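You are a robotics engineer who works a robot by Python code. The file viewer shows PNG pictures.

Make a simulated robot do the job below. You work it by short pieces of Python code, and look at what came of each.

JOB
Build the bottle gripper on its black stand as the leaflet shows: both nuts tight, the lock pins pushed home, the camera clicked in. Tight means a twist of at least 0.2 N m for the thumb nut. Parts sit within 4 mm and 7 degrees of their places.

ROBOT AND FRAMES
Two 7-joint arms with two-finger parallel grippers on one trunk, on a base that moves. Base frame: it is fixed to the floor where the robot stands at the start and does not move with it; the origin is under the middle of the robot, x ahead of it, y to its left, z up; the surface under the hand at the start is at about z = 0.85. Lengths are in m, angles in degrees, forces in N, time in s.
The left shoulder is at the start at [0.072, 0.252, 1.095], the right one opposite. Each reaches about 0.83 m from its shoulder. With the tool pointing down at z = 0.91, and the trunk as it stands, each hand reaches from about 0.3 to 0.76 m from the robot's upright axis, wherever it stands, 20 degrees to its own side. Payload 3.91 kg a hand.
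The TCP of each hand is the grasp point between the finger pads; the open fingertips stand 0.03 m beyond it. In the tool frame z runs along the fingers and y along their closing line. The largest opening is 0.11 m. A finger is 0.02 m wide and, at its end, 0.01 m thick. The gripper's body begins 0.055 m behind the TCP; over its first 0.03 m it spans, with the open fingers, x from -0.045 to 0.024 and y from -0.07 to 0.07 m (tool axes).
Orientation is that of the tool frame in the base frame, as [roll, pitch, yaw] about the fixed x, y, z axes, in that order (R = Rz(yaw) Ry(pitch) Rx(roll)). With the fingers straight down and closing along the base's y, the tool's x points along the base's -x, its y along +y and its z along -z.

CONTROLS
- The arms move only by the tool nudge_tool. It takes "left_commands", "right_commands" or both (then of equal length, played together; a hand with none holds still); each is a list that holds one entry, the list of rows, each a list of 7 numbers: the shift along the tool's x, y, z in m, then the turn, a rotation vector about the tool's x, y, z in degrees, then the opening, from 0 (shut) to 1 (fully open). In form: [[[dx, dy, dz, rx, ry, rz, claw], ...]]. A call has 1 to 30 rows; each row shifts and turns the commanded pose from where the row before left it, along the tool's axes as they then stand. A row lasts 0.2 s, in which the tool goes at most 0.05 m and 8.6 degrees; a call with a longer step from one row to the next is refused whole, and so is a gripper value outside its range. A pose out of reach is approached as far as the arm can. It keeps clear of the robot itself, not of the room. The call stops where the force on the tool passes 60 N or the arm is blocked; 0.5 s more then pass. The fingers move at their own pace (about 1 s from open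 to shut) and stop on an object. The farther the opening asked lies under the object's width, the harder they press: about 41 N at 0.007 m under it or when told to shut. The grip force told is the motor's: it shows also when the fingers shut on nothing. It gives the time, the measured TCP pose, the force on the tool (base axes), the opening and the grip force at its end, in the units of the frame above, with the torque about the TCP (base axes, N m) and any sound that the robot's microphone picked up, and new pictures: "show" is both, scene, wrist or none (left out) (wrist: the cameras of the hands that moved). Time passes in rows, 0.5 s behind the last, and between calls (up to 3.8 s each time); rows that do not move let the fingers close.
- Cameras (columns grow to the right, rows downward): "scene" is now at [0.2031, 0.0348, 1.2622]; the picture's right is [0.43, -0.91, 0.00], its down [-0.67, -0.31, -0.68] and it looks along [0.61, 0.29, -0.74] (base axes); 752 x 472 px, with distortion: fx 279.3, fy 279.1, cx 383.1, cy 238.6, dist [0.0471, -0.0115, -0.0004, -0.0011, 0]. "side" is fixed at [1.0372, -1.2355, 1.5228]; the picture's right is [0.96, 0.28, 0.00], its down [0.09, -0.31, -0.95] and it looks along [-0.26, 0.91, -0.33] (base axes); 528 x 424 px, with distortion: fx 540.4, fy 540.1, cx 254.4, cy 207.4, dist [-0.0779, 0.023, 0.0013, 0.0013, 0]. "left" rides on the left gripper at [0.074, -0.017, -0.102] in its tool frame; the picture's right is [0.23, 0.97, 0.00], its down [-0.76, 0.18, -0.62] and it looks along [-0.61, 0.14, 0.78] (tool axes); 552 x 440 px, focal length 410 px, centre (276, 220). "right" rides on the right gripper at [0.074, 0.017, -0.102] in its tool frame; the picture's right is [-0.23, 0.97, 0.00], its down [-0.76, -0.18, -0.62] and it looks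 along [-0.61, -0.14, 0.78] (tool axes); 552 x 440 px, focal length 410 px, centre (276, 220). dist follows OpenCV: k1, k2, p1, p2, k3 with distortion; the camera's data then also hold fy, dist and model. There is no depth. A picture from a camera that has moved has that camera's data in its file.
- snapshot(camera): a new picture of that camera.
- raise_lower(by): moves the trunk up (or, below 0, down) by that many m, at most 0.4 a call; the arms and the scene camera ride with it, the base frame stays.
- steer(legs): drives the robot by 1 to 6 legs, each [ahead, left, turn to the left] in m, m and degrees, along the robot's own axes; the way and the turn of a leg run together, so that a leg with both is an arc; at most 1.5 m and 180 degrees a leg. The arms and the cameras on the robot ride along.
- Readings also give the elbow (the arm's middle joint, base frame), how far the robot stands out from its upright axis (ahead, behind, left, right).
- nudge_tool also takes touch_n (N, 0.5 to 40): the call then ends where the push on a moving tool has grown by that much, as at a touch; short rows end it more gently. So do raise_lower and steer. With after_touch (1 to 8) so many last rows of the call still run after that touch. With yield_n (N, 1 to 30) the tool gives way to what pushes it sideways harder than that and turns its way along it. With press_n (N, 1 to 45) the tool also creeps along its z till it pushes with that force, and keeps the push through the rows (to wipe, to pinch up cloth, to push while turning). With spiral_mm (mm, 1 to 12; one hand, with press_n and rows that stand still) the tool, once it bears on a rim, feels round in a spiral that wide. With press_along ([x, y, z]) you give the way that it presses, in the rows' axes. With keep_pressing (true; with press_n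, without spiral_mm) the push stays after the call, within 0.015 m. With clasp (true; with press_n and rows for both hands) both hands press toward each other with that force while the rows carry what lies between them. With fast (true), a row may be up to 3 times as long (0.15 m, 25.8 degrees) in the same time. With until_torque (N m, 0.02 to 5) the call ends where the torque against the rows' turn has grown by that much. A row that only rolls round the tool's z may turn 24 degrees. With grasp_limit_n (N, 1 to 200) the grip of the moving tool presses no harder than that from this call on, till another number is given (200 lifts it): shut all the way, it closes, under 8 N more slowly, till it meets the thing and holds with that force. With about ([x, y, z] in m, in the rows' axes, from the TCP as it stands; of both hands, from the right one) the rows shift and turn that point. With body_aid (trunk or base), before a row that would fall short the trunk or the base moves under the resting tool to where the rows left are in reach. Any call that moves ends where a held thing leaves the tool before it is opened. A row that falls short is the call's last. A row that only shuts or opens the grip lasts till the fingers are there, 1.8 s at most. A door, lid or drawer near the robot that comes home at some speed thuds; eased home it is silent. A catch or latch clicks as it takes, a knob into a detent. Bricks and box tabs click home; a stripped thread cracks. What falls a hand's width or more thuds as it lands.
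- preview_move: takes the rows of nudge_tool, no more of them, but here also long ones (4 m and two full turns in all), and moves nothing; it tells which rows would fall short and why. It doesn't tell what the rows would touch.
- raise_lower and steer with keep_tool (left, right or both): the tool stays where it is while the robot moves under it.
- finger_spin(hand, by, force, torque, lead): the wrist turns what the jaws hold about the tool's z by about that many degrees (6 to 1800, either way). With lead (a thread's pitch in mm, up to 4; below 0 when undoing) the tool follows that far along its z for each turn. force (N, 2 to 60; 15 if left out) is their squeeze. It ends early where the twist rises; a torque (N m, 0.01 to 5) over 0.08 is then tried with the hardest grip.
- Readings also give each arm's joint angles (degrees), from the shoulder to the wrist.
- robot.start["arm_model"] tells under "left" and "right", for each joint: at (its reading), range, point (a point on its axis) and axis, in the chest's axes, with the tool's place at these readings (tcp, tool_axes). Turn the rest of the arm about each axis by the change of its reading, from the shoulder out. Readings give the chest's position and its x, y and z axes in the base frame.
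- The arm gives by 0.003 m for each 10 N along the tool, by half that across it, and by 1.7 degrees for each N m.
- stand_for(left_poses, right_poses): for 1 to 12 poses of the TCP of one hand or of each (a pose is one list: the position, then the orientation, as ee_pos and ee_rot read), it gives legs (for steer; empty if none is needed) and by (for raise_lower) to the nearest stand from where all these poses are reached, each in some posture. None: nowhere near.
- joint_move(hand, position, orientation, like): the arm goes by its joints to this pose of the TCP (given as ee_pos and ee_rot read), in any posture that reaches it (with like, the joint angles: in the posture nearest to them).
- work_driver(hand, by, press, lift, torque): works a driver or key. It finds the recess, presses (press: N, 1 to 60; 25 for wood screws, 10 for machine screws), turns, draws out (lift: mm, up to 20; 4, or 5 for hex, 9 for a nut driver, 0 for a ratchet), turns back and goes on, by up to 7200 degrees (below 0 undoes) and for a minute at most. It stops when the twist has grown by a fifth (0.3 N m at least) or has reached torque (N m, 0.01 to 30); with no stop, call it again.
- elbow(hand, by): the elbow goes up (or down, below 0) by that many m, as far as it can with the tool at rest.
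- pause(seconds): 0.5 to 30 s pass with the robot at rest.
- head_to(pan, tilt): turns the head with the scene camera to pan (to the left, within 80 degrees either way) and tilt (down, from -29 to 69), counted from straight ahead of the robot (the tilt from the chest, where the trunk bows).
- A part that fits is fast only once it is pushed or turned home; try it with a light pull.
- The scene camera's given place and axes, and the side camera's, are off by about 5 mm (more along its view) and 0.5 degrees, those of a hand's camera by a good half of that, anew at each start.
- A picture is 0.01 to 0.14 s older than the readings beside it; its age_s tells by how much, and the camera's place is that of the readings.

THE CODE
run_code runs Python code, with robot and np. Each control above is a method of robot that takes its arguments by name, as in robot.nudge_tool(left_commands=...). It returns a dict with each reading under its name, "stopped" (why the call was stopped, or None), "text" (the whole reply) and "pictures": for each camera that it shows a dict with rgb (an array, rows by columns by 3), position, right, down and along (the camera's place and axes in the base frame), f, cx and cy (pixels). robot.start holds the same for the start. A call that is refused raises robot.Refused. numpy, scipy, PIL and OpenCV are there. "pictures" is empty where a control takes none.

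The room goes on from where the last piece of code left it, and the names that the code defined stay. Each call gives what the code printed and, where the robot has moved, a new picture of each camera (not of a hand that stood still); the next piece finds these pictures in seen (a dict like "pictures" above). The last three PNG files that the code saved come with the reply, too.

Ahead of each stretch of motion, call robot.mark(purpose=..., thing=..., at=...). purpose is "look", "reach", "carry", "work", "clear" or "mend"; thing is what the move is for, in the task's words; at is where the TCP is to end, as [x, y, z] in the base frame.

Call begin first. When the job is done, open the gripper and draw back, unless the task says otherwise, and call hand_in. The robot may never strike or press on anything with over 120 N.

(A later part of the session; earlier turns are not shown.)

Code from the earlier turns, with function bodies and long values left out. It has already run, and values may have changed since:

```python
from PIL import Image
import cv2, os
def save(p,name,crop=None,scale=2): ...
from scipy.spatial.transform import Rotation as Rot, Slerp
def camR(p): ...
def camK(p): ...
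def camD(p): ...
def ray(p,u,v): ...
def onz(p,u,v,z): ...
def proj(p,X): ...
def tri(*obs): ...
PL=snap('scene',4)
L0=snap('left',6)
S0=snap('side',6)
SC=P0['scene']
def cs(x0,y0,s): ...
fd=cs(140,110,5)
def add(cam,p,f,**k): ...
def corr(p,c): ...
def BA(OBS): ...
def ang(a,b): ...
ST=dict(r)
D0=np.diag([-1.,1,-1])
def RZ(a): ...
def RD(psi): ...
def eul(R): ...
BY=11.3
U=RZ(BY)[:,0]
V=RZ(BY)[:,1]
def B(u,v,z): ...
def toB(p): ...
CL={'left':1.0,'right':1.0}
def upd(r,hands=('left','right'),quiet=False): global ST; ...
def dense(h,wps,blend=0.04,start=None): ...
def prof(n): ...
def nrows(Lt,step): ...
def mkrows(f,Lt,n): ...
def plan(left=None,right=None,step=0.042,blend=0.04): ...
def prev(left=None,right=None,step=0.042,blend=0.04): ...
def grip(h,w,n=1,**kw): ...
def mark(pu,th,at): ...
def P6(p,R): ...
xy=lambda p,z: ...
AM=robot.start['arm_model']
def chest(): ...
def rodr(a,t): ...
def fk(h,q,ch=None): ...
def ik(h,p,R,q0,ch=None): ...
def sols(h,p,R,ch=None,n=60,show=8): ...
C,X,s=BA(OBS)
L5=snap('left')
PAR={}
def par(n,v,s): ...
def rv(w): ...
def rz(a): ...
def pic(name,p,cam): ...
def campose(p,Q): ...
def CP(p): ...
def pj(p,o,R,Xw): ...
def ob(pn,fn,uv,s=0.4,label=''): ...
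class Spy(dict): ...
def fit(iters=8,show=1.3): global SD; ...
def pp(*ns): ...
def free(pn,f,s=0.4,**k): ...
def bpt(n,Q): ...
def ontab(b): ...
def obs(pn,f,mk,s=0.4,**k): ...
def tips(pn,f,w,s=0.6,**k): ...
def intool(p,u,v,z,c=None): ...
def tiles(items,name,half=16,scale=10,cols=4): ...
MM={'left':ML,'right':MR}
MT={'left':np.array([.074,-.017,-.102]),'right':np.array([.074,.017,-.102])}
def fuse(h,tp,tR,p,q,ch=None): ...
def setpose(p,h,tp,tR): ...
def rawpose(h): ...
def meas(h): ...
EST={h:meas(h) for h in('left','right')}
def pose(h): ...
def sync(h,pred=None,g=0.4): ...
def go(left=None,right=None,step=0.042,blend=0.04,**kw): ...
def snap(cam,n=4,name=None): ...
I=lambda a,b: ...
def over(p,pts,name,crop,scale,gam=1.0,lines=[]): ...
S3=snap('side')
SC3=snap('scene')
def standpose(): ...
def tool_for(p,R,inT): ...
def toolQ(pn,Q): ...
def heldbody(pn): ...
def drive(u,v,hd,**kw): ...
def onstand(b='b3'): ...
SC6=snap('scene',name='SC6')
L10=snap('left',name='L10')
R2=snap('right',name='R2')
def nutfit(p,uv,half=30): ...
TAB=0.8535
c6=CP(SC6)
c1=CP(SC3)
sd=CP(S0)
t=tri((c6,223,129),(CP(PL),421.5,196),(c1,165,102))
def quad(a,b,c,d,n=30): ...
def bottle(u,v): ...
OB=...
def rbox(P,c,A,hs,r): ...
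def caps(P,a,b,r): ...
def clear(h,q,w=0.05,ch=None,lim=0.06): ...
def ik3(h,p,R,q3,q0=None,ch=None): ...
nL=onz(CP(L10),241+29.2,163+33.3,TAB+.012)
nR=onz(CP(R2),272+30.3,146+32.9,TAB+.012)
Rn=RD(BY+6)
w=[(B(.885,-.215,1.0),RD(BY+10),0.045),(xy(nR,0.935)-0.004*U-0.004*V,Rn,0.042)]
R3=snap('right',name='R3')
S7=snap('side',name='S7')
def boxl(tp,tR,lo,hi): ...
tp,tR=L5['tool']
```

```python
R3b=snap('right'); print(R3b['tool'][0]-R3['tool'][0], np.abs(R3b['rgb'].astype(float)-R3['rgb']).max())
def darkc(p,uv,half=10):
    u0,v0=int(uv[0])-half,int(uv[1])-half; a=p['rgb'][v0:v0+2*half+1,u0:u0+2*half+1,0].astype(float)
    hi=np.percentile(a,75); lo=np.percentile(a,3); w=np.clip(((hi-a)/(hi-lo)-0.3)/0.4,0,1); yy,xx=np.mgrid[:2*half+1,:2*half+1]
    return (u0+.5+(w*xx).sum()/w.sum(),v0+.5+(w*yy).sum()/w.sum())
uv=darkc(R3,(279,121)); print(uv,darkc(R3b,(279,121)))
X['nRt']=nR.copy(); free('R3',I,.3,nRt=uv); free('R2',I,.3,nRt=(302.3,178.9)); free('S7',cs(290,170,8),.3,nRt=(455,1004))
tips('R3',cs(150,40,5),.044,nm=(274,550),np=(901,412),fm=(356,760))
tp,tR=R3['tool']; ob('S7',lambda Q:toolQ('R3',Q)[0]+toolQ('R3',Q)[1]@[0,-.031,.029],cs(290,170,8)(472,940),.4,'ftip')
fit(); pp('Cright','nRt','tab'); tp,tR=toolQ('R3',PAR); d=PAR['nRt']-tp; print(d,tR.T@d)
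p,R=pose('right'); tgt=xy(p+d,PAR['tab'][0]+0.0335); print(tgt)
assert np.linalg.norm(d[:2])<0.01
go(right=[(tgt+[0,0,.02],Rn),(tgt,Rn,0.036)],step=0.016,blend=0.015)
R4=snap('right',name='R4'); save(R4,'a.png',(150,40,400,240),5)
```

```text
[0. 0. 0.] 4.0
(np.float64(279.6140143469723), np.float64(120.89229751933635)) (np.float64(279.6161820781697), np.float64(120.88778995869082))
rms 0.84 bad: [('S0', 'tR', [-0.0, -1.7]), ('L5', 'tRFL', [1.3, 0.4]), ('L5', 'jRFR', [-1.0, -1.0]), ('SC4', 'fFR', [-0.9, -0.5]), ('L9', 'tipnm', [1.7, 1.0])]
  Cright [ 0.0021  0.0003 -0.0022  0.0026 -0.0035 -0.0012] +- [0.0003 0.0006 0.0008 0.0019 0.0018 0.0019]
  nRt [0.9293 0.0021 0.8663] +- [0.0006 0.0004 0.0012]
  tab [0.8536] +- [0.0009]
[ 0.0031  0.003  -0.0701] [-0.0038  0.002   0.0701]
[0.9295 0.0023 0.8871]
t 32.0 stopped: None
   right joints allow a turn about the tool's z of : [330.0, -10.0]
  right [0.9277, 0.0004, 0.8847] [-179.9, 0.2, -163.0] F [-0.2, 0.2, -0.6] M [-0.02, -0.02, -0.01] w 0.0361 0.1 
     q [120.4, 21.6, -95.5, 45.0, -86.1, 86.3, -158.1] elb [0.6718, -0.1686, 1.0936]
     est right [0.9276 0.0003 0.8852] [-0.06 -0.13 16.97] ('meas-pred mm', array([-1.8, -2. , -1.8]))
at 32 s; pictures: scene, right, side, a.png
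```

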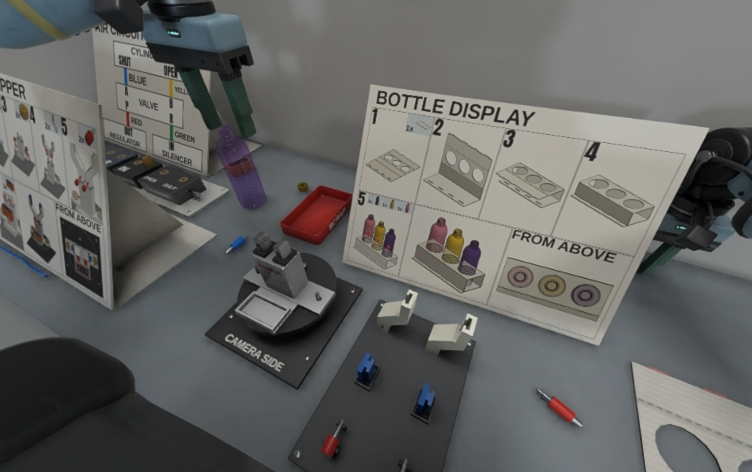

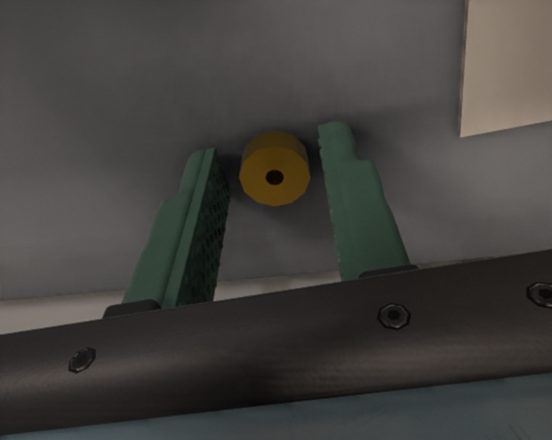

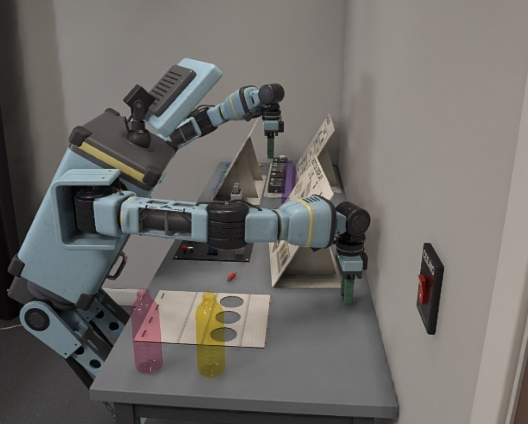

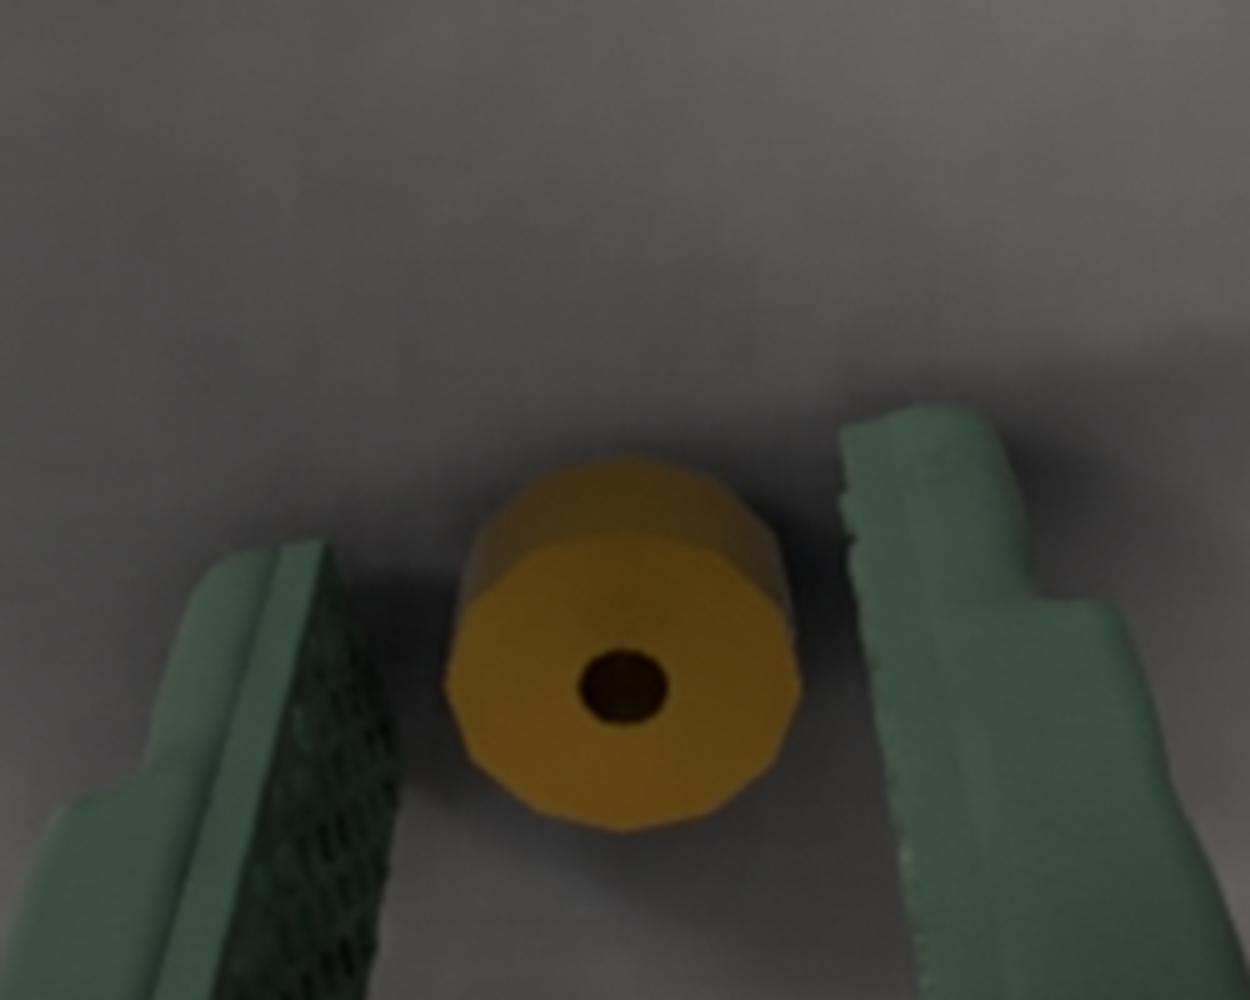

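```python
def sync(h,pred=None,g=0.25):
    m=meas(h)
    if pred is not None and np.linalg.norm(m[0]-pred[0])<0.006 and Rot.from_matrix(m[1].T@pred[1]).magnitude()<0.04:
        if np.linalg.norm(m[0]-pred[0])>0.0018: g=0.1
        EST[h]=(pred[0]+g*(m[0]-pred[0]),Rot.from_matrix(np.array([pred[1],m[1]])).mean([1-g,g]).as_matrix())
    else: EST[h]=m
    print('     est',h,EST[h][0],'B',toB(EST[h][0]),eul(EST[h][1]@D0).round(2),'' if pred is None else ('meas-pred mm',((m[0]-pred[0])*1000).round(1)))
free('R4',I,.3,nRt=darkc(R4,(274,177),13)); tips('R4',cs(150,40,5),.0361,nm=(326,539),np=(839,428))
fit(); pp('Cright','nRt','tab'); tp,tR=toolQ('R4',PAR); d=PAR['nRt']-tp; print(d,tR.T@d)
p,R=pose('right'); tgt=xy(p+d,PAR['tab'][0]+0.0335)
dd=R.T@(tgt-p)
r=upd(robot.nudge_tool(right_commands=[[[*map(float,dd),0,0,0,0.03/0.11],[0,0,0,0,0,0,0.0]]],grasp_limit_n=25),['right']); CL['right']=0; sync('right',(tgt,R))
R5=snap('right',name='R5'); save(R5,'a.png',(150,40,400,240),5)
uv=darkc(R5,(274,170),15); print(uv,intool(R5,*uv,R5['tool'][0][2]-PAR['nRt'][2],CP(R5)))
```

```text
rms 0.85 bad: [('S0', 'tR', [-0.1, -1.7]), ('L5', 'tRFL', [1.3, 0.4]), ('L5', 'jRFR', [-1.0, -1.0]), ('SC4', 'fFR', [-0.9, -0.5]), ('L9', 'tipnm', [1.8, 1.0])]
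  Cright [ 0.0024  0.0006 -0.0021  0.004  -0.0048 -0.0015] +- [0.0003 0.0006 0.0008 0.0017 0.0017 0.0018]
  nRt [0.9293 0.0018 0.8659] +- [0.0006 0.0002 0.0011]
  tab [0.8534] +- [0.0009]
[ 0.0015  0.0011 -0.0195] [-0.0017  0.0007  0.0195]
t 32.9 stopped: None
   right joints allow a turn about the tool's z of : [330.0, -10.0]
  right [0.929, 0.0005, 0.8879] [-179.9, 0.2, -163.0] F [0.1, 0.3, 0.1] M [-0.01, 0.01, 0.0] w 0.024 22.0 
     q [120.6, 21.0, -95.4, 44.0, -86.0, 86.5, -158.6] elb [0.6697, -0.1629, 1.0932]
     est right [0.9292 0.0014 0.8872] B [ 0.9115 -0.1807  0.8872] [-0.06 -0.14 16.98] ('meas-pred mm', array([ 0.4, -0.2,  1.1]))
(np.float64(272.0111590451539), np.float64(170.71452401495543)) [-0.0003 -0.0001  0.0221]
at 33 s; pictures: scene, right, side, a.png
```

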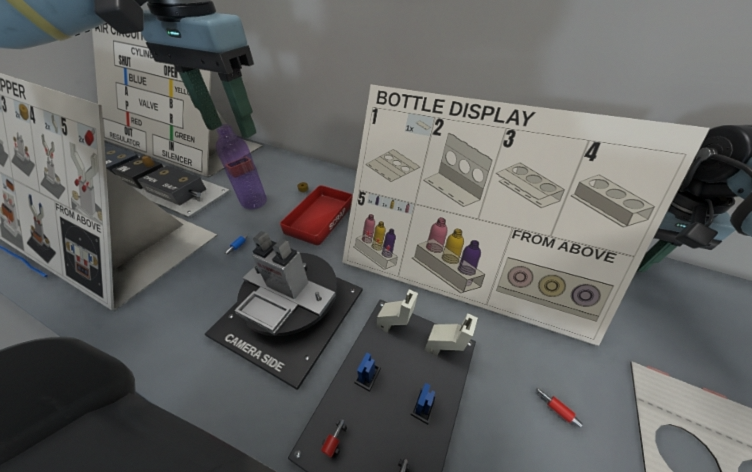

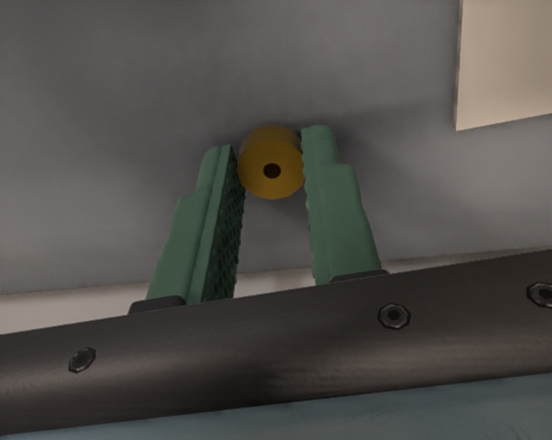

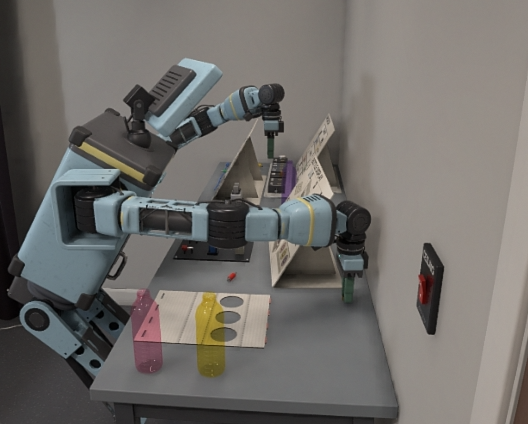

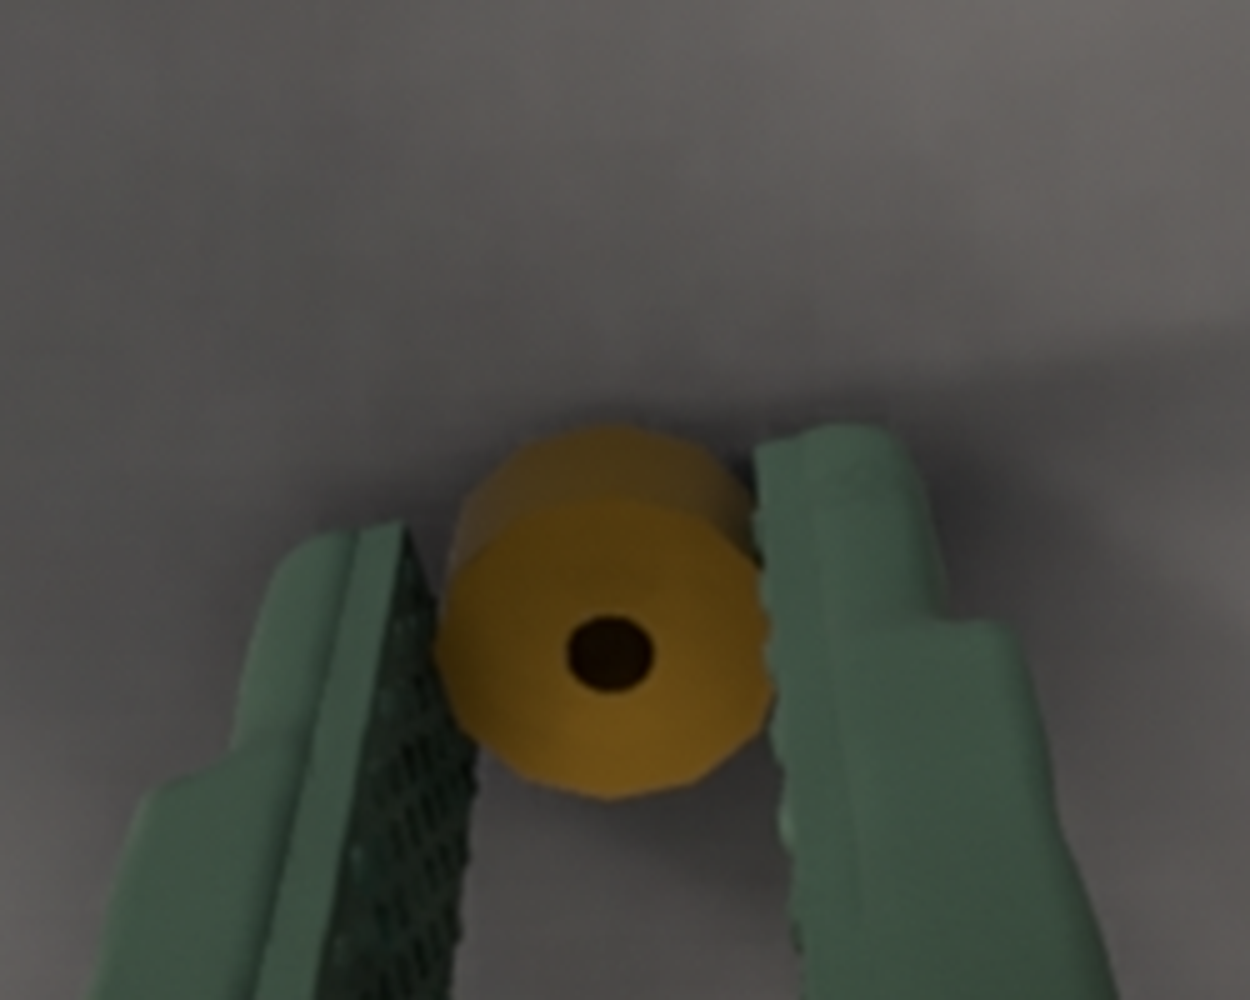

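```python
f=cs(420,143,10); c=CP(L10)
Ab=onz(c,*f(273,630),TAB)
for hh in(.024,.028,.032,.036):
    A=onz(c,*f(361,781),TAB+hh); print(hh,toB(Ab),toB(A),toB(onz(c,*f(540,890),TAB+hh)),toB(onz(c,*f(176,954),TAB+hh)),toB(onz(c,*f(182,1180),TAB+hh)))
print(toB(onz(c,*f(15,838),TAB)))
def chest_at(u,v,hd,dz=0,bow=30.1):
    A=rz(hd); return B(u,v,0)+A@[.052,.002,1.1045+dz],A@Rot.from_euler('y',bow,degrees=True).as_matrix()
import itertools
print('left hand, nut L')
for u,v,hd in [(.26,.0,11.3),(.26,-.05,5),(.25,.02,0),(.26,.1,5)]:
    ch=chest_at(u,v,hd)
    for q3 in(-90,-125):
        q=ik3('left',xy(nL,.887),RD(BY+12),q3,[127,34,-115,60,110,-81,11],ch); print((u,v,hd),q3,None if q is None else (q.round(0),clear('left',q,ch=ch)))
print('right hand, nut L')
for u,v,hd in [(.2,.45,26),(.2,.52,20),(.17,.45,36),(.2,.36,40),(.2,.6,11)]:
    ch=chest_at(u,v,hd)
    for q3 in(-90,-125):
        q=ik3('right',xy(nL,.887),RD(BY+25),q3,[120,21,-95,60,-86,86,-140],ch); print((u,v,hd),q3,None if q is None else (q.round(0),clear('right',q,ch=ch)))
SCn=snap('scene',8); 
Pq=quad((.46,.98,TAB),(.4446,.5563,TAB),(.589,.546,1.117),(.605,.97,1.117),900)
uv=proj(CP(SCn),Pq).reshape(900,900,2)[::-1].astype(np.float32)-.5
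im=cv2.remap(SCn['rgb'],uv[...,0],uv[...,1],cv2.INTER_CUBIC); Image.fromarray(im).resize((1260,900)).save('a.png')
```

```text
0.024 [0.8016 0.6808 0.8535] [0.8024 0.6826 0.8775] [0.809  0.7082 0.8775] [0.8284 0.6774 0.8775] [0.8568 0.6956 0.8775]
0.028 [0.8016 0.6808 0.8535] [0.8    0.6795 0.8815] [0.8066 0.7048 0.8815] [0.8258 0.6744 0.8815] [0.8538 0.6924 0.8815]
0.032 [0.8016 0.6808 0.8535] [0.7977 0.6764 0.8855] [0.8042 0.7014 0.8855] [0.8231 0.6713 0.8855] [0.8508 0.6892 0.8855]
0.036 [0.8016 0.6808 0.8535] [0.7954 0.6734 0.8895] [0.8018 0.698  0.8895] [0.8205 0.6683 0.8895] [0.8478 0.6859 0.8895]
[0.8351 0.6697 0.8535]
left hand, nut L
(0.26, 0.0, 11.3) -90 (array([118.,  58., -90.,  68.,  90., -88.,  22.]), [('grip_leaf', 'upper', -0.014), ('purple', 'bulge', -0.008)])
(0.26, 0.0, 11.3) -125 (array([ 138.,   54., -125.,   68.,  108.,  -76.,   20.]), [('grip_leaf', 'fore', -0.004), ('purple', 'bulge', 0.009)])
(0.26, -0.05, 5) -90 (array([118.,  70., -90.,  66.,  90., -88.,  14.]), [('grip_leaf', 'upper', 0.017), ('purple', 'bulge', -0.0)])
(0.26, -0.05, 5) -125 (array([ 140.,   67., -125.,   66.,  104.,  -79.,   13.]), [('grip_leaf', 'fore', 0.023), ('purple', 'bulge', 0.01)])
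(0.25, 0.02, 0) -90 (array([118.,  76., -90.,  80.,  90., -88.,  27.]), [('grip_leaf', 'fore', -0.037), ('purple', 'bulge', -0.008)])
(0.25, 0.02, 0) -125 (array([ 145.,   74., -125.,   80.,   99.,  -80.,   26.]), [('grip_leaf', 'fore', -0.033), ('purple', 'bulge', 0.003)])
(0.26, 0.1, 5) -90 (array([118.,  65., -90.,  87.,  89., -88.,  40.]), [('grip_leaf', 'fore', -0.043), ('purple', 'bulge', -0.008)])
(0.26, 0.1, 5) -125 (array([ 142.,   62., -125.,   87.,  102.,  -76.,   39.]), [('grip_leaf', 'fore', -0.024), ('purple', 'bulge', 0.009)])
right hand, nut L
(0.2, 0.45, 26) -90 (array([ 118.,   17.,  -90.,   63.,  -91.,   89., -144.]), [('disp_leaf', 'bulge', 0.035), ('purple', 'cam', 0.026), ('asm', 'upper', 0.031)])
(0.2, 0.45, 26) -125 (array([ 136.,   12., -125.,   63.,  -61.,   70., -149.]), [('disp_leaf', 'bulge', 0.047), ('purple', 'cam', 0.026)])
(0.2, 0.52, 20) -90 (array([ 118.,   18.,  -90.,   64.,  -91.,   89., -150.]), [('disp_leaf', 'bulge', 0.044), ('purple', 'cam', 0.026), ('asm', 'upper', 0.021)])
(0.2, 0.52, 20) -125 (array([ 136.,   12., -125.,   64.,  -61.,   70., -154.]), [('purple', 'cam', 0.026)])
(0.17, 0.45, 36) -90 (array([ 118.,   32.,  -90.,   70.,  -91.,   89., -142.]), [('disp_leaf', 'bulge', 0.033), ('purple', 'cam', 0.026), ('asm', 'upper', 0.031)])
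(0.17, 0.45, 36) -125 (array([ 137.,   27., -125.,   70.,  -65.,   71., -146.]), [('disp_leaf', 'bulge', 0.042), ('purple', 'cam', 0.026)])
(0.2, 0.36, 40) -90 (array([ 118.,   27.,  -90.,   69.,  -91.,   89., -134.]), [('disp_leaf', 'fore', 0.008), ('purple', 'cam', 0.026), ('asm', 'upper', 0.055)])
(0.2, 0.36, 40) -125 (array([ 137.,   21., -125.,   69.,  -64.,   70., -138.]), [('disp_leaf', 'bulge', 0.027), ('purple', 'cam', 0.026)])
(0.2, 0.6, 11) -90 (array([ 118.,   13.,  -90.,   57.,  -91.,   89., -161.]), [('purple', 'cam', 0.026), ('asm', 'upper', 0.018)])
(0.2, 0.6, 11) -125 (array([ 134.,    8., -125.,   57.,  -59.,   72., -165.]), [('purple', 'cam', 0.026)])
at 33 s; pictures: a.png
```

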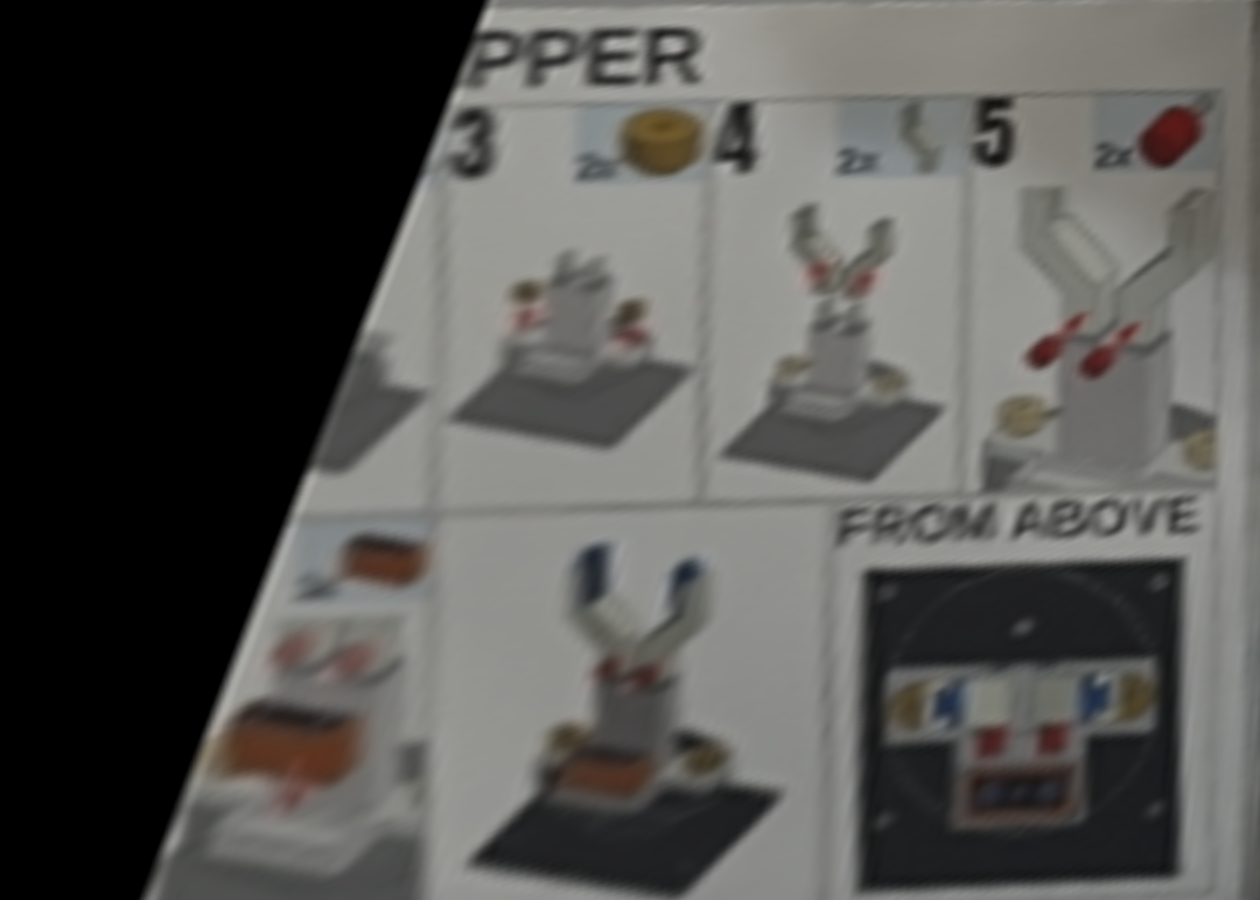

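```python
def clear(h,q,w=0.05,ch=None,lim=0.05):
    p,R,pts,ax=fk(h,q,ch); A=np.stack([ax[4],ax[5],np.cross(ax[4],ax[5])],1); d=(pts[3]-pts[5]); d/=np.linalg.norm(d); out=[]
    d5=ax[4]*np.sign(ax[4]@d)
    for n,P in OB.items():
        ds={'upper':caps(P,pts[1],pts[3],.058),'fore':caps(P,pts[3],pts[5]+.15*d5,.045),'bulge':rbox(P,pts[5]+.105*d5,A,(.055,.053,.053),.025),'wrist':rbox(P,pts[5],A,(.036,.042,.036),.012),
            'flange':rbox(P,p-.135*R[:,2],R,(.036,.036,.03),.02),'body':rbox(P,p+R@[0,0,-.08],R,(.024,max(.054,w/2+.016),.025),.003),'box':rbox(P,p+R@[-.034,0,-.08],R,(.011,.014,.019),.001),'cam':rbox(P,p+R@(MT[h]-.014*MM[h][:,2]),R@MM[h],(.018,.018,.018),.003)}
        k=min(ds,key=lambda k:ds[k].min())
        if ds[k].min()<lim: out.append((n,k,round(float(ds[k].min()),3)))
    return out
def pathcheck(h,wps,blend=0.04,n=24,q0=None,w=0.05,ch=None,start=None,verbose=False):
    f,Lt=dense(h,wps,blend,start); q=np.array(q0 if q0 is not None else ST[h+'_joint angles']); best={}
    for s in np.linspace(0,1,n):
        p,R,g=f(s*Lt); q2=ik(h,p,R,q,ch)
        if q2 is None: print('no ik',toB(p)); continue
        q=q2
        if verbose: print(toB(p),q.round(0))
        for nme,k,d in clear(h,q,w,ch):
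            if nme not in best or d<best[nme][1]: best[nme]=(k,d,toB(p).round(3).tolist())
    print('clearance',best,'end q',q.round(0)); return q
print('cam in PL',proj(CP(PL),L0['position'])*2)
stR=PAR['stRt'].copy(); stL=PAR['stLt'].copy(); print(toB(stR),toB(stL))
w=[(B(.90,-.195,.96),Rn),(B(.75,-.23,1.03),RD(BY)),(B(.60,-.12,1.05),RD(BY-20)),(B(.555,.17,1.045),RD(BY-45)),(xy(stR,0.995)-0.006*V,RD(BY-50))]
pathcheck('right',w,0.07); prev(right=w,blend=0.07)
```

```text
cam in PL [885.5552 286.0994]
[0.5744 0.2538 0.9242] [0.574  0.3659 0.9241]
clearance {'disp_leaf': ('cam', 0.027, [0.911, -0.181, 0.887]), 'wall': ('wrist', 0.015, [0.911, -0.181, 0.887]), 'asm': ('body', 0.043, [0.574, 0.248, 0.995])} end q [142. -21. -96.  71. -66.  84. -36.]
preview 22 right hand would fall short: row 20, 21, 22 (row 20: the arm would meet the robot's body; short by 0.035 m and 2.0 degrees; no clear posture reaches the last pose from here; it does with the base 0.071 m ahead and 0.071 to the left; it does with the tool turned by [15.0, 2.0, 0.0] degrees about the base axes; with body_aid the robot looks for a place from which the rows are in reach)
at 33 s; pictures: scene, side
```

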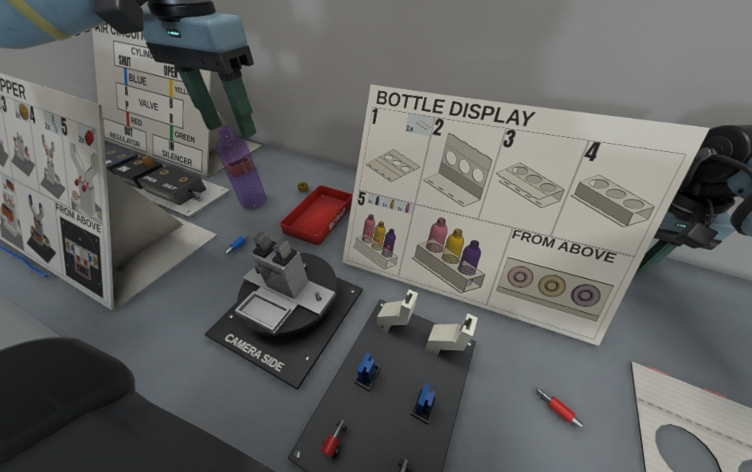

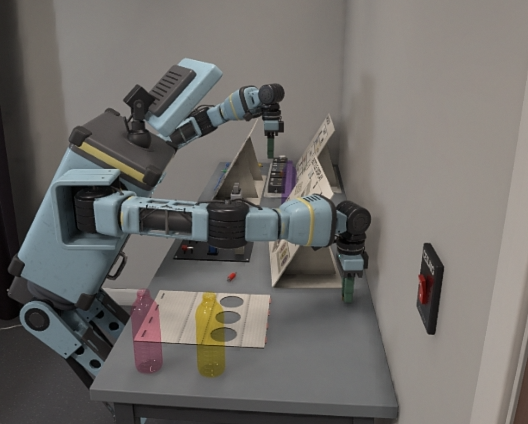

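```python
def RT(psi,th): return RD(psi)@Rot.from_euler('y',-th,degrees=True).as_matrix()
print(RT(0,30)[:,2])
camc=B(.832,.687,TAB+.018)
def ik1(h,p,R,q1,q0,ch=None):
    q=np.array(q0,float); q[0]=q1; lo,hi=np.array(AM[h]['range']).T
    for it in range(100):
        a,b,pts,ax=fk(h,q,ch); e=np.r_[p-a,0.3*Rot.from_matrix(R@b.T).as_rotvec()]
        if np.linalg.norm(e)<2e-4: return q
        J=np.r_[np.cross(ax,a-pts).T,0.3*ax.T]; J[:,0]=0
        dq=np.degrees(J.T@np.linalg.solve(J@J.T+1e-5*np.eye(6),e)); dq*=min(1,15/np.abs(dq).max()); q=np.clip(q+dq,lo,hi)
for u,v,hd in [(.25,.25,11.3),(.25,.35,11.3),(.25,.45,11.3),(.21,.35,11.3)]:
    ch=chest_at(u,v,hd); print('stand',u,v,hd)
    for nm,p,R in [('nutL',xy(nL,.887),RD(BY+30)),('stud',xy(stL,.942),RD(BY+90)),('cam15',camc-.018*RT(BY+76,15)[:,2],RT(BY+76,15)),('cam25',camc-.018*RT(BY+76,25)[:,2],RT(BY+76,25))]:
        for q3 in(-125,-142):
            q=ik3('left',p,R,q3,[140,34,-115,70,120,-71,-20],ch); print('  ',nm,q3,None if q is None else (q.round(0),clear('left',q,ch=ch)))
    q=ik3('right',xy(stR,.942),RD(BY-90),-95,[130,10,-95,100,-86,86,-36],ch); print('   right',q.round(0))
```

```text
[ 0.5    0.    -0.866]
stand 0.25 0.25 11.3
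   nutL -125 (array([ 140.,   33., -125.,   83.,  110.,  -69.,   71.]), [('grip_leaf', 'upper', -0.004), ('purple', 'bulge', 0.024)])
   nutL -142 (array([ 148.,   26., -142.,   83.,  125.,  -59.,   65.]), [('grip_leaf', 'upper', 0.031), ('purple', 'body', 0.03)])
   stud -125 None
   stud -142 None
   cam15 -125 (array([ 140.,   50., -125.,   84.,   90.,  -77.,  107.]), [('grip_leaf', 'fore', -0.019), ('air_leaf', 'box', 0.029), ('purple', 'cam', 0.036)])
   cam15 -142 (array([ 149.,   44., -142.,   84.,  100.,  -67.,  106.]), [('grip_leaf', 'fore', 0.012), ('air_leaf', 'box', 0.029), ('purple', 'cam', 0.036)])
   cam25 -125 (array([ 139.,   49., -125.,   88.,   80.,  -80.,  115.]), [('grip_leaf', 'fore', -0.021), ('air_leaf', 'box', 0.045), ('purple', 'wrist', 0.03)])
   cam25 -142 (array([ 149.,   42., -142.,   88.,   89.,  -70.,  116.]), [('grip_leaf', 'fore', 0.013), ('air_leaf', 'box', 0.045), ('purple', 'wrist', 0.031)])
   right [134.  13. -95. 122. -79.  81.  18.]
stand 0.25 0.35 11.3
   nutL -125 (array([ 139.,   20., -125.,   79.,  115.,  -67.,   79.]), [('grip_leaf', 'upper', -0.004), ('purple', 'bulge', 0.025)])
   nutL -142 (array([ 148.,   12., -142.,   79.,  132.,  -57.,   71.]), [('grip_leaf', 'upper', 0.03), ('purple', 'body', 0.03)])
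   stud -125 None
   stud -142 None
   cam15 -125 (array([ 140.,   40., -125.,   88.,   93.,  -77.,  120.]), [('grip_leaf', 'upper', -0.001), ('air_leaf', 'box', 0.029), ('purple', 'cam', 0.036)])
   cam15 -142 (array([ 150.,   33., -142.,   88.,  104.,  -66.,  119.]), [('grip_leaf', 'upper', 0.037), ('air_leaf', 'box', 0.029), ('purple', 'cam', 0.036)])
   cam25 -125 (array([ 139.,   37., -125.,   91.,   85.,  -82.,  127.]), [('grip_leaf', 'upper', -0.006), ('air_leaf', 'box', 0.045), ('purple', 'cam', 0.031)])
   cam25 -142 (array([ 149.,   30., -142.,   91.,   96.,  -70.,  127.]), [('grip_leaf', 'upper', 0.034), ('air_leaf', 'box', 0.045), ('purple', 'cam', 0.031)])
   right [134.  32. -95. 135. -80.  83.  12.]
stand 0.25 0.45 11.3
   nutL -125 (array([ 138.,    5., -125.,   70.,  121.,  -67.,   82.]), [('grip_leaf', 'upper', -0.009), ('purple', 'bulge', 0.025)])
   nutL -142 (array([ 146.,   -2., -142.,   70.,  141.,  -59.,   74.]), [('grip_leaf', 'upper', 0.022), ('purple', 'body', 0.03)])
   stud -125 None
   stud -142 None
   cam15 -125 (array([ 140.,   28., -125.,   87.,   98.,  -76.,  130.]), [('grip_leaf', 'upper', 0.001), ('air_leaf', 'box', 0.029), ('purple', 'cam', 0.036)])
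   cam15 -142 (array([ 149.,   19., -142.,   87.,  112.,  -64.,  126.]), [('grip_leaf', 'upper', 0.039), ('air_leaf', 'box', 0.029), ('purple', 'cam', 0.036)])
   cam25 -125 (array([ 139.,   24., -125.,   88.,   91.,  -82.,  136.]), [('grip_leaf', 'upper', -0.004), ('air_leaf', 'box', 0.045), ('purple', 'cam', 0.031)])
   cam25 -142 (array([ 149.,   15., -142.,   88.,  105.,  -69.,  134.]), [('grip_leaf', 'upper', 0.035), ('air_leaf', 'box', 0.045), ('purple', 'cam', 0.031)])
   right [133.  54. -95. 143. -81.  87.  -2.]
stand 0.21 0.35 11.3
   nutL -125 (array([ 136.,   15., -125.,   66.,  118.,  -70.,   71.]), [('grip_leaf', 'upper', -0.01), ('purple', 'bulge', 0.023)])
   nutL -142 (array([ 143.,    9., -142.,   66.,  136.,  -62.,   64.]), [('grip_leaf', 'upper', 0.021), ('purple', 'body', 0.03)])
   stud -125 None
   stud -142 None
   cam15 -125 (array([ 138.,   35., -125.,   76.,   96.,  -76.,  114.]), [('grip_leaf', 'fore', -0.009), ('air_leaf', 'box', 0.029), ('purple', 'cam', 0.036)])
   cam15 -142 (array([ 146.,   28., -142.,   76.,  110.,  -66.,  111.]), [('grip_leaf', 'fore', 0.023), ('air_leaf', 'box', 0.029), ('purple', 'cam', 0.036)])
   cam25 -125 (array([ 137.,   32., -125.,   79.,   87.,  -80.,  121.]), [('grip_leaf', 'fore', -0.01), ('air_leaf', 'box', 0.045), ('purple', 'cam', 0.031)])
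   cam25 -142 (array([ 145.,   25., -142.,   79.,  100.,  -69.,  120.]), [('grip_leaf', 'fore', 0.022), ('air_leaf', 'box', 0.045), ('purple', 'cam', 0.031)])
   right [132.  33. -95. 128. -81.  85.   5.]
at 33 s; pictures: none, as the robot has not moved
```

```python
over(SCn,list(OB['purple'][::2]),'a.png',(190,110,290,220),8,0.7); over(L10,list(OB['purple'][::2]),'b.png',(320,90,500,310),4,0.7)
for psi in(15,40):
    for th in(0,5,10):
        R=RT(BY+psi,th); p=xy(nL,TAB+.009)-.0245*R[:,2]
        for q3 in(-90,-120,-140):
            q=ik3('left',p,R,q3); print(psi,th,q3,None if q is None else (q.round(0),clear('left',q)))
```

```text
15 0 -90 (array([118.,  36., -90.,  41.,  90., -88.,  15.]), [('grip_leaf', 'fore', 0.024), ('purple', 'bulge', -0.0)])
15 0 -120 (array([ 128.,   34., -120.,   41.,  114.,  -79.,   13.]), [('grip_leaf', 'fore', 0.027), ('purple', 'bulge', 0.013)])
15 0 -140 (array([ 134.,   30., -140.,   41.,  132.,  -74.,   10.]), [('grip_leaf', 'fore', 0.041), ('purple', 'bulge', 0.022)])
15 5 -90 (array([118.,  41., -90.,  52.,  88., -83.,  21.]), [('grip_leaf', 'fore', 0.003), ('purple', 'bulge', -0.003)])
15 5 -120 (array([ 131.,   39., -120.,   52.,  110.,  -73.,   19.]), [('grip_leaf', 'fore', 0.008), ('purple', 'bulge', 0.012)])
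15 5 -140 (array([ 138.,   34., -140.,   52.,  127.,  -66.,   15.]), [('grip_leaf', 'fore', 0.027), ('purple', 'bulge', 0.022)])
15 10 -90 (array([118.,  46., -90.,  60.,  85., -79.,  26.]), [('grip_leaf', 'fore', -0.011), ('purple', 'bulge', -0.004)])
15 10 -120 (array([ 133.,   43., -120.,   60.,  105.,  -67.,   25.]), [('grip_leaf', 'fore', -0.005), ('purple', 'bulge', 0.012)])
15 10 -140 (array([ 141.,   38., -140.,   60.,  121.,  -59.,   21.]), [('grip_leaf', 'fore', 0.017), ('purple', 'body', 0.018)])
40 0 -90 (array([118.,  36., -90.,  41.,  90., -88.,  40.]), [('grip_leaf', 'fore', 0.024), ('purple', 'bulge', -0.0)])
40 0 -120 (array([ 128.,   34., -120.,   41.,  114.,  -79.,   38.]), [('grip_leaf', 'fore', 0.027), ('purple', 'bulge', 0.013)])
40 0 -140 (array([ 134.,   30., -140.,   41.,  132.,  -74.,   35.]), [('grip_leaf', 'fore', 0.041), ('purple', 'bulge', 0.022)])
40 5 -90 (array([118.,  40., -90.,  51.,  86., -85.,  47.]), [('grip_leaf', 'fore', 0.008), ('purple', 'bulge', 0.001)])
40 5 -120 (array([ 131.,   38., -120.,   51.,  108.,  -74.,   45.]), [('grip_leaf', 'fore', 0.014), ('purple', 'bulge', 0.015)])
40 5 -140 (array([ 138.,   33., -140.,   51.,  125.,  -67.,   42.]), [('grip_leaf', 'fore', 0.033), ('purple', 'bulge', 0.026)])
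40 10 -90 (array([118.,  44., -90.,  59.,  82., -82.,  52.]), [('grip_leaf', 'fore', -0.001), ('purple', 'bulge', 0.004)])
40 10 -120 (array([ 132.,   41., -120.,   59.,  102.,  -70.,   52.]), [('grip_leaf', 'fore', 0.006), ('purple', 'bulge', 0.018)])
40 10 -140 (array([ 140.,   36., -140.,   59.,  118.,  -62.,   48.]), [('grip_leaf', 'fore', 0.028), ('purple', 'body', 0.026)])
at 33 s; pictures: a.png, b.png
```

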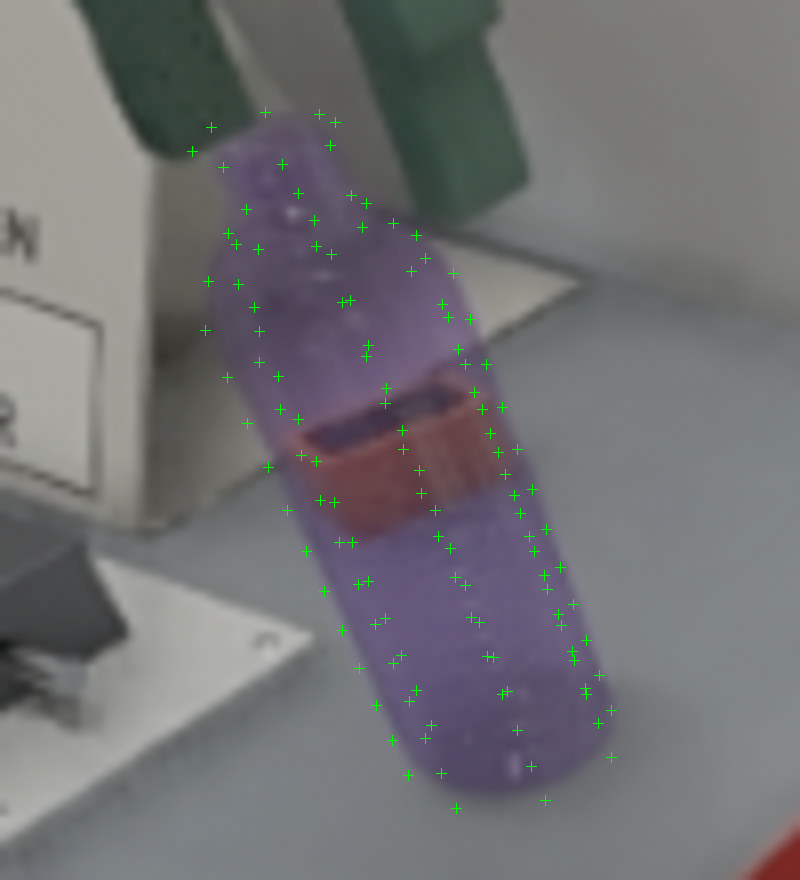

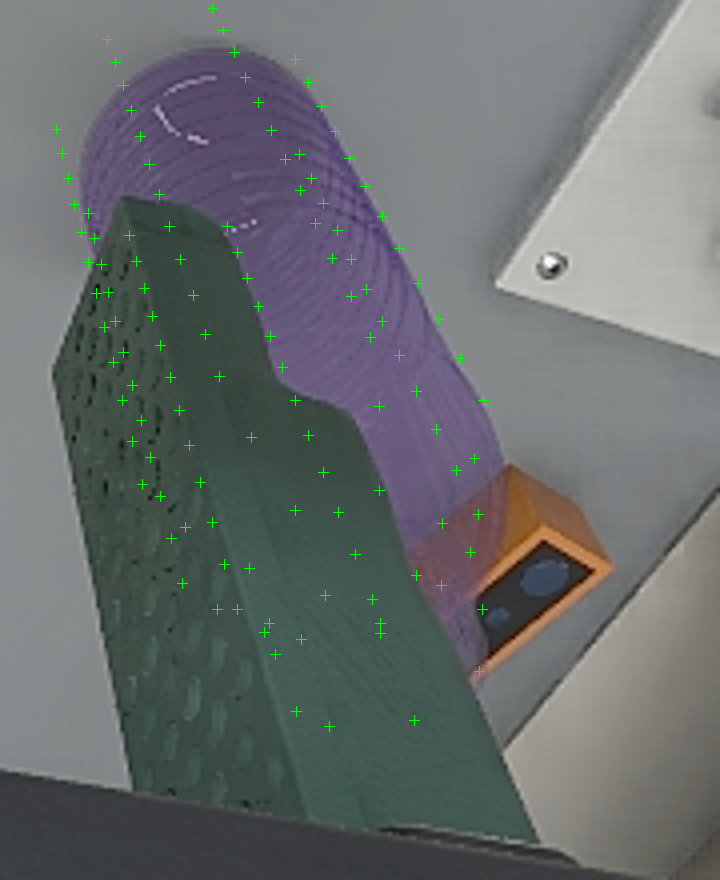

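```python
OB['purple']=bottle(.745,.559)
RnL=RD(BY+25)
wr=[(B(.90,-.195,.96),Rn),(B(.76,-.225,1.03),RD(BY)),(B(.66,-.075,1.045),RD(BY-30))]
wl=[(B(.80,.475,1.06),RD(BY+20),0.045),(xy(nL,.975),RnL,0.042)]
pathcheck('right',wr,0.06); pathcheck('left',wl,0.06); rr=prev(left=wl,right=wr,blend=0.06)
assert 'every row' in rr['text']
mark('reach','second thumb nut',xy(nL,.887))
go(left=wl,right=wr,blend=0.06,step=0.035)
r=upd(robot.elbow(hand='left',by=0.06),['left']); sync('left',pose('left'))
print(clear('left',ST['left_joint angles']))
L11=snap('left',name='L11'); save(L11,'a.png',(150,20,400,220),5)
```

```text
clearance {'disp_leaf': ('cam', 0.027, [0.911, -0.181, 0.887]), 'wall': ('wrist', 0.015, [0.911, -0.181, 0.887])} end q [141.  35. -90. 110. -70.  95. -70.]
clearance {'grip_leaf': ('fore', 0.026, [0.827, 0.49, 1.001]), 'purple': ('body', 0.04, [0.835, 0.495, 0.984])} end q [128.  35. -93.  38.  92. -96.  24.]
preview 13 every row is in reach
t 36.4 stopped: None
   left joints allow a turn about the tool's z of : [190.0, -150.0]
   right joints allow a turn about the tool's z of : [250.0, -100.0]
  left [0.7263, 0.653, 0.9756] [-179.9, -0.2, -144.0] F [0.5, 0.3, -0.1] M [-0.02, -0.01, -0.01] w 0.043 0.1 
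     q [127.5, 34.7, -91.6, 37.8, 91.7, -96.5, 23.6] elb [0.4347, 0.5574, 1.1301]
  right [0.6639, 0.0532, 1.0467] [-179.7, -0.3, 161.6] F [0.5, -0.7, 0.1] M [0.01, -0.05, 0.03] w 0.024 22.2 
     q [143.0, 34.7, -92.3, 109.2, -68.5, 94.1, -70.9] elb [0.6389, -0.2544, 1.2061]
     est left [0.7259 0.6523 0.9751] B [0.8396 0.4974 0.9751] [-0.01  0.04 36.24] ('meas-pred mm', array([0.2, 1.4, 0.5]))
     est right [0.6621 0.0556 1.0453] B [ 0.6602 -0.0752  1.0453] [ -0.03   0.02 -18.68] ('meas-pred mm', array([ 2.2, -1.6,  2.6]))
t 38.1 stopped: None
  left [0.7268, 0.6525, 0.9761] [-179.9, -0.1, -144.0] F [-0.1, -0.1, 0.5] M [-0.01, 0.0, 0.0] w 0.043 0.1 
     q [141.1, 29.1, -139.2, 37.8, 131.7, -83.4, 18.6] elb [0.4428, 0.54, 1.1783]
     est left [0.726  0.6524 0.9754] B [0.8398 0.4975 0.9754] [-0.02  0.05 36.2 ] ('meas-pred mm', array([0.5, 0.5, 1. ]))
[('purple', 'body', 0.04)]
at 38 s; pictures: scene, right, left, side, a.png
```

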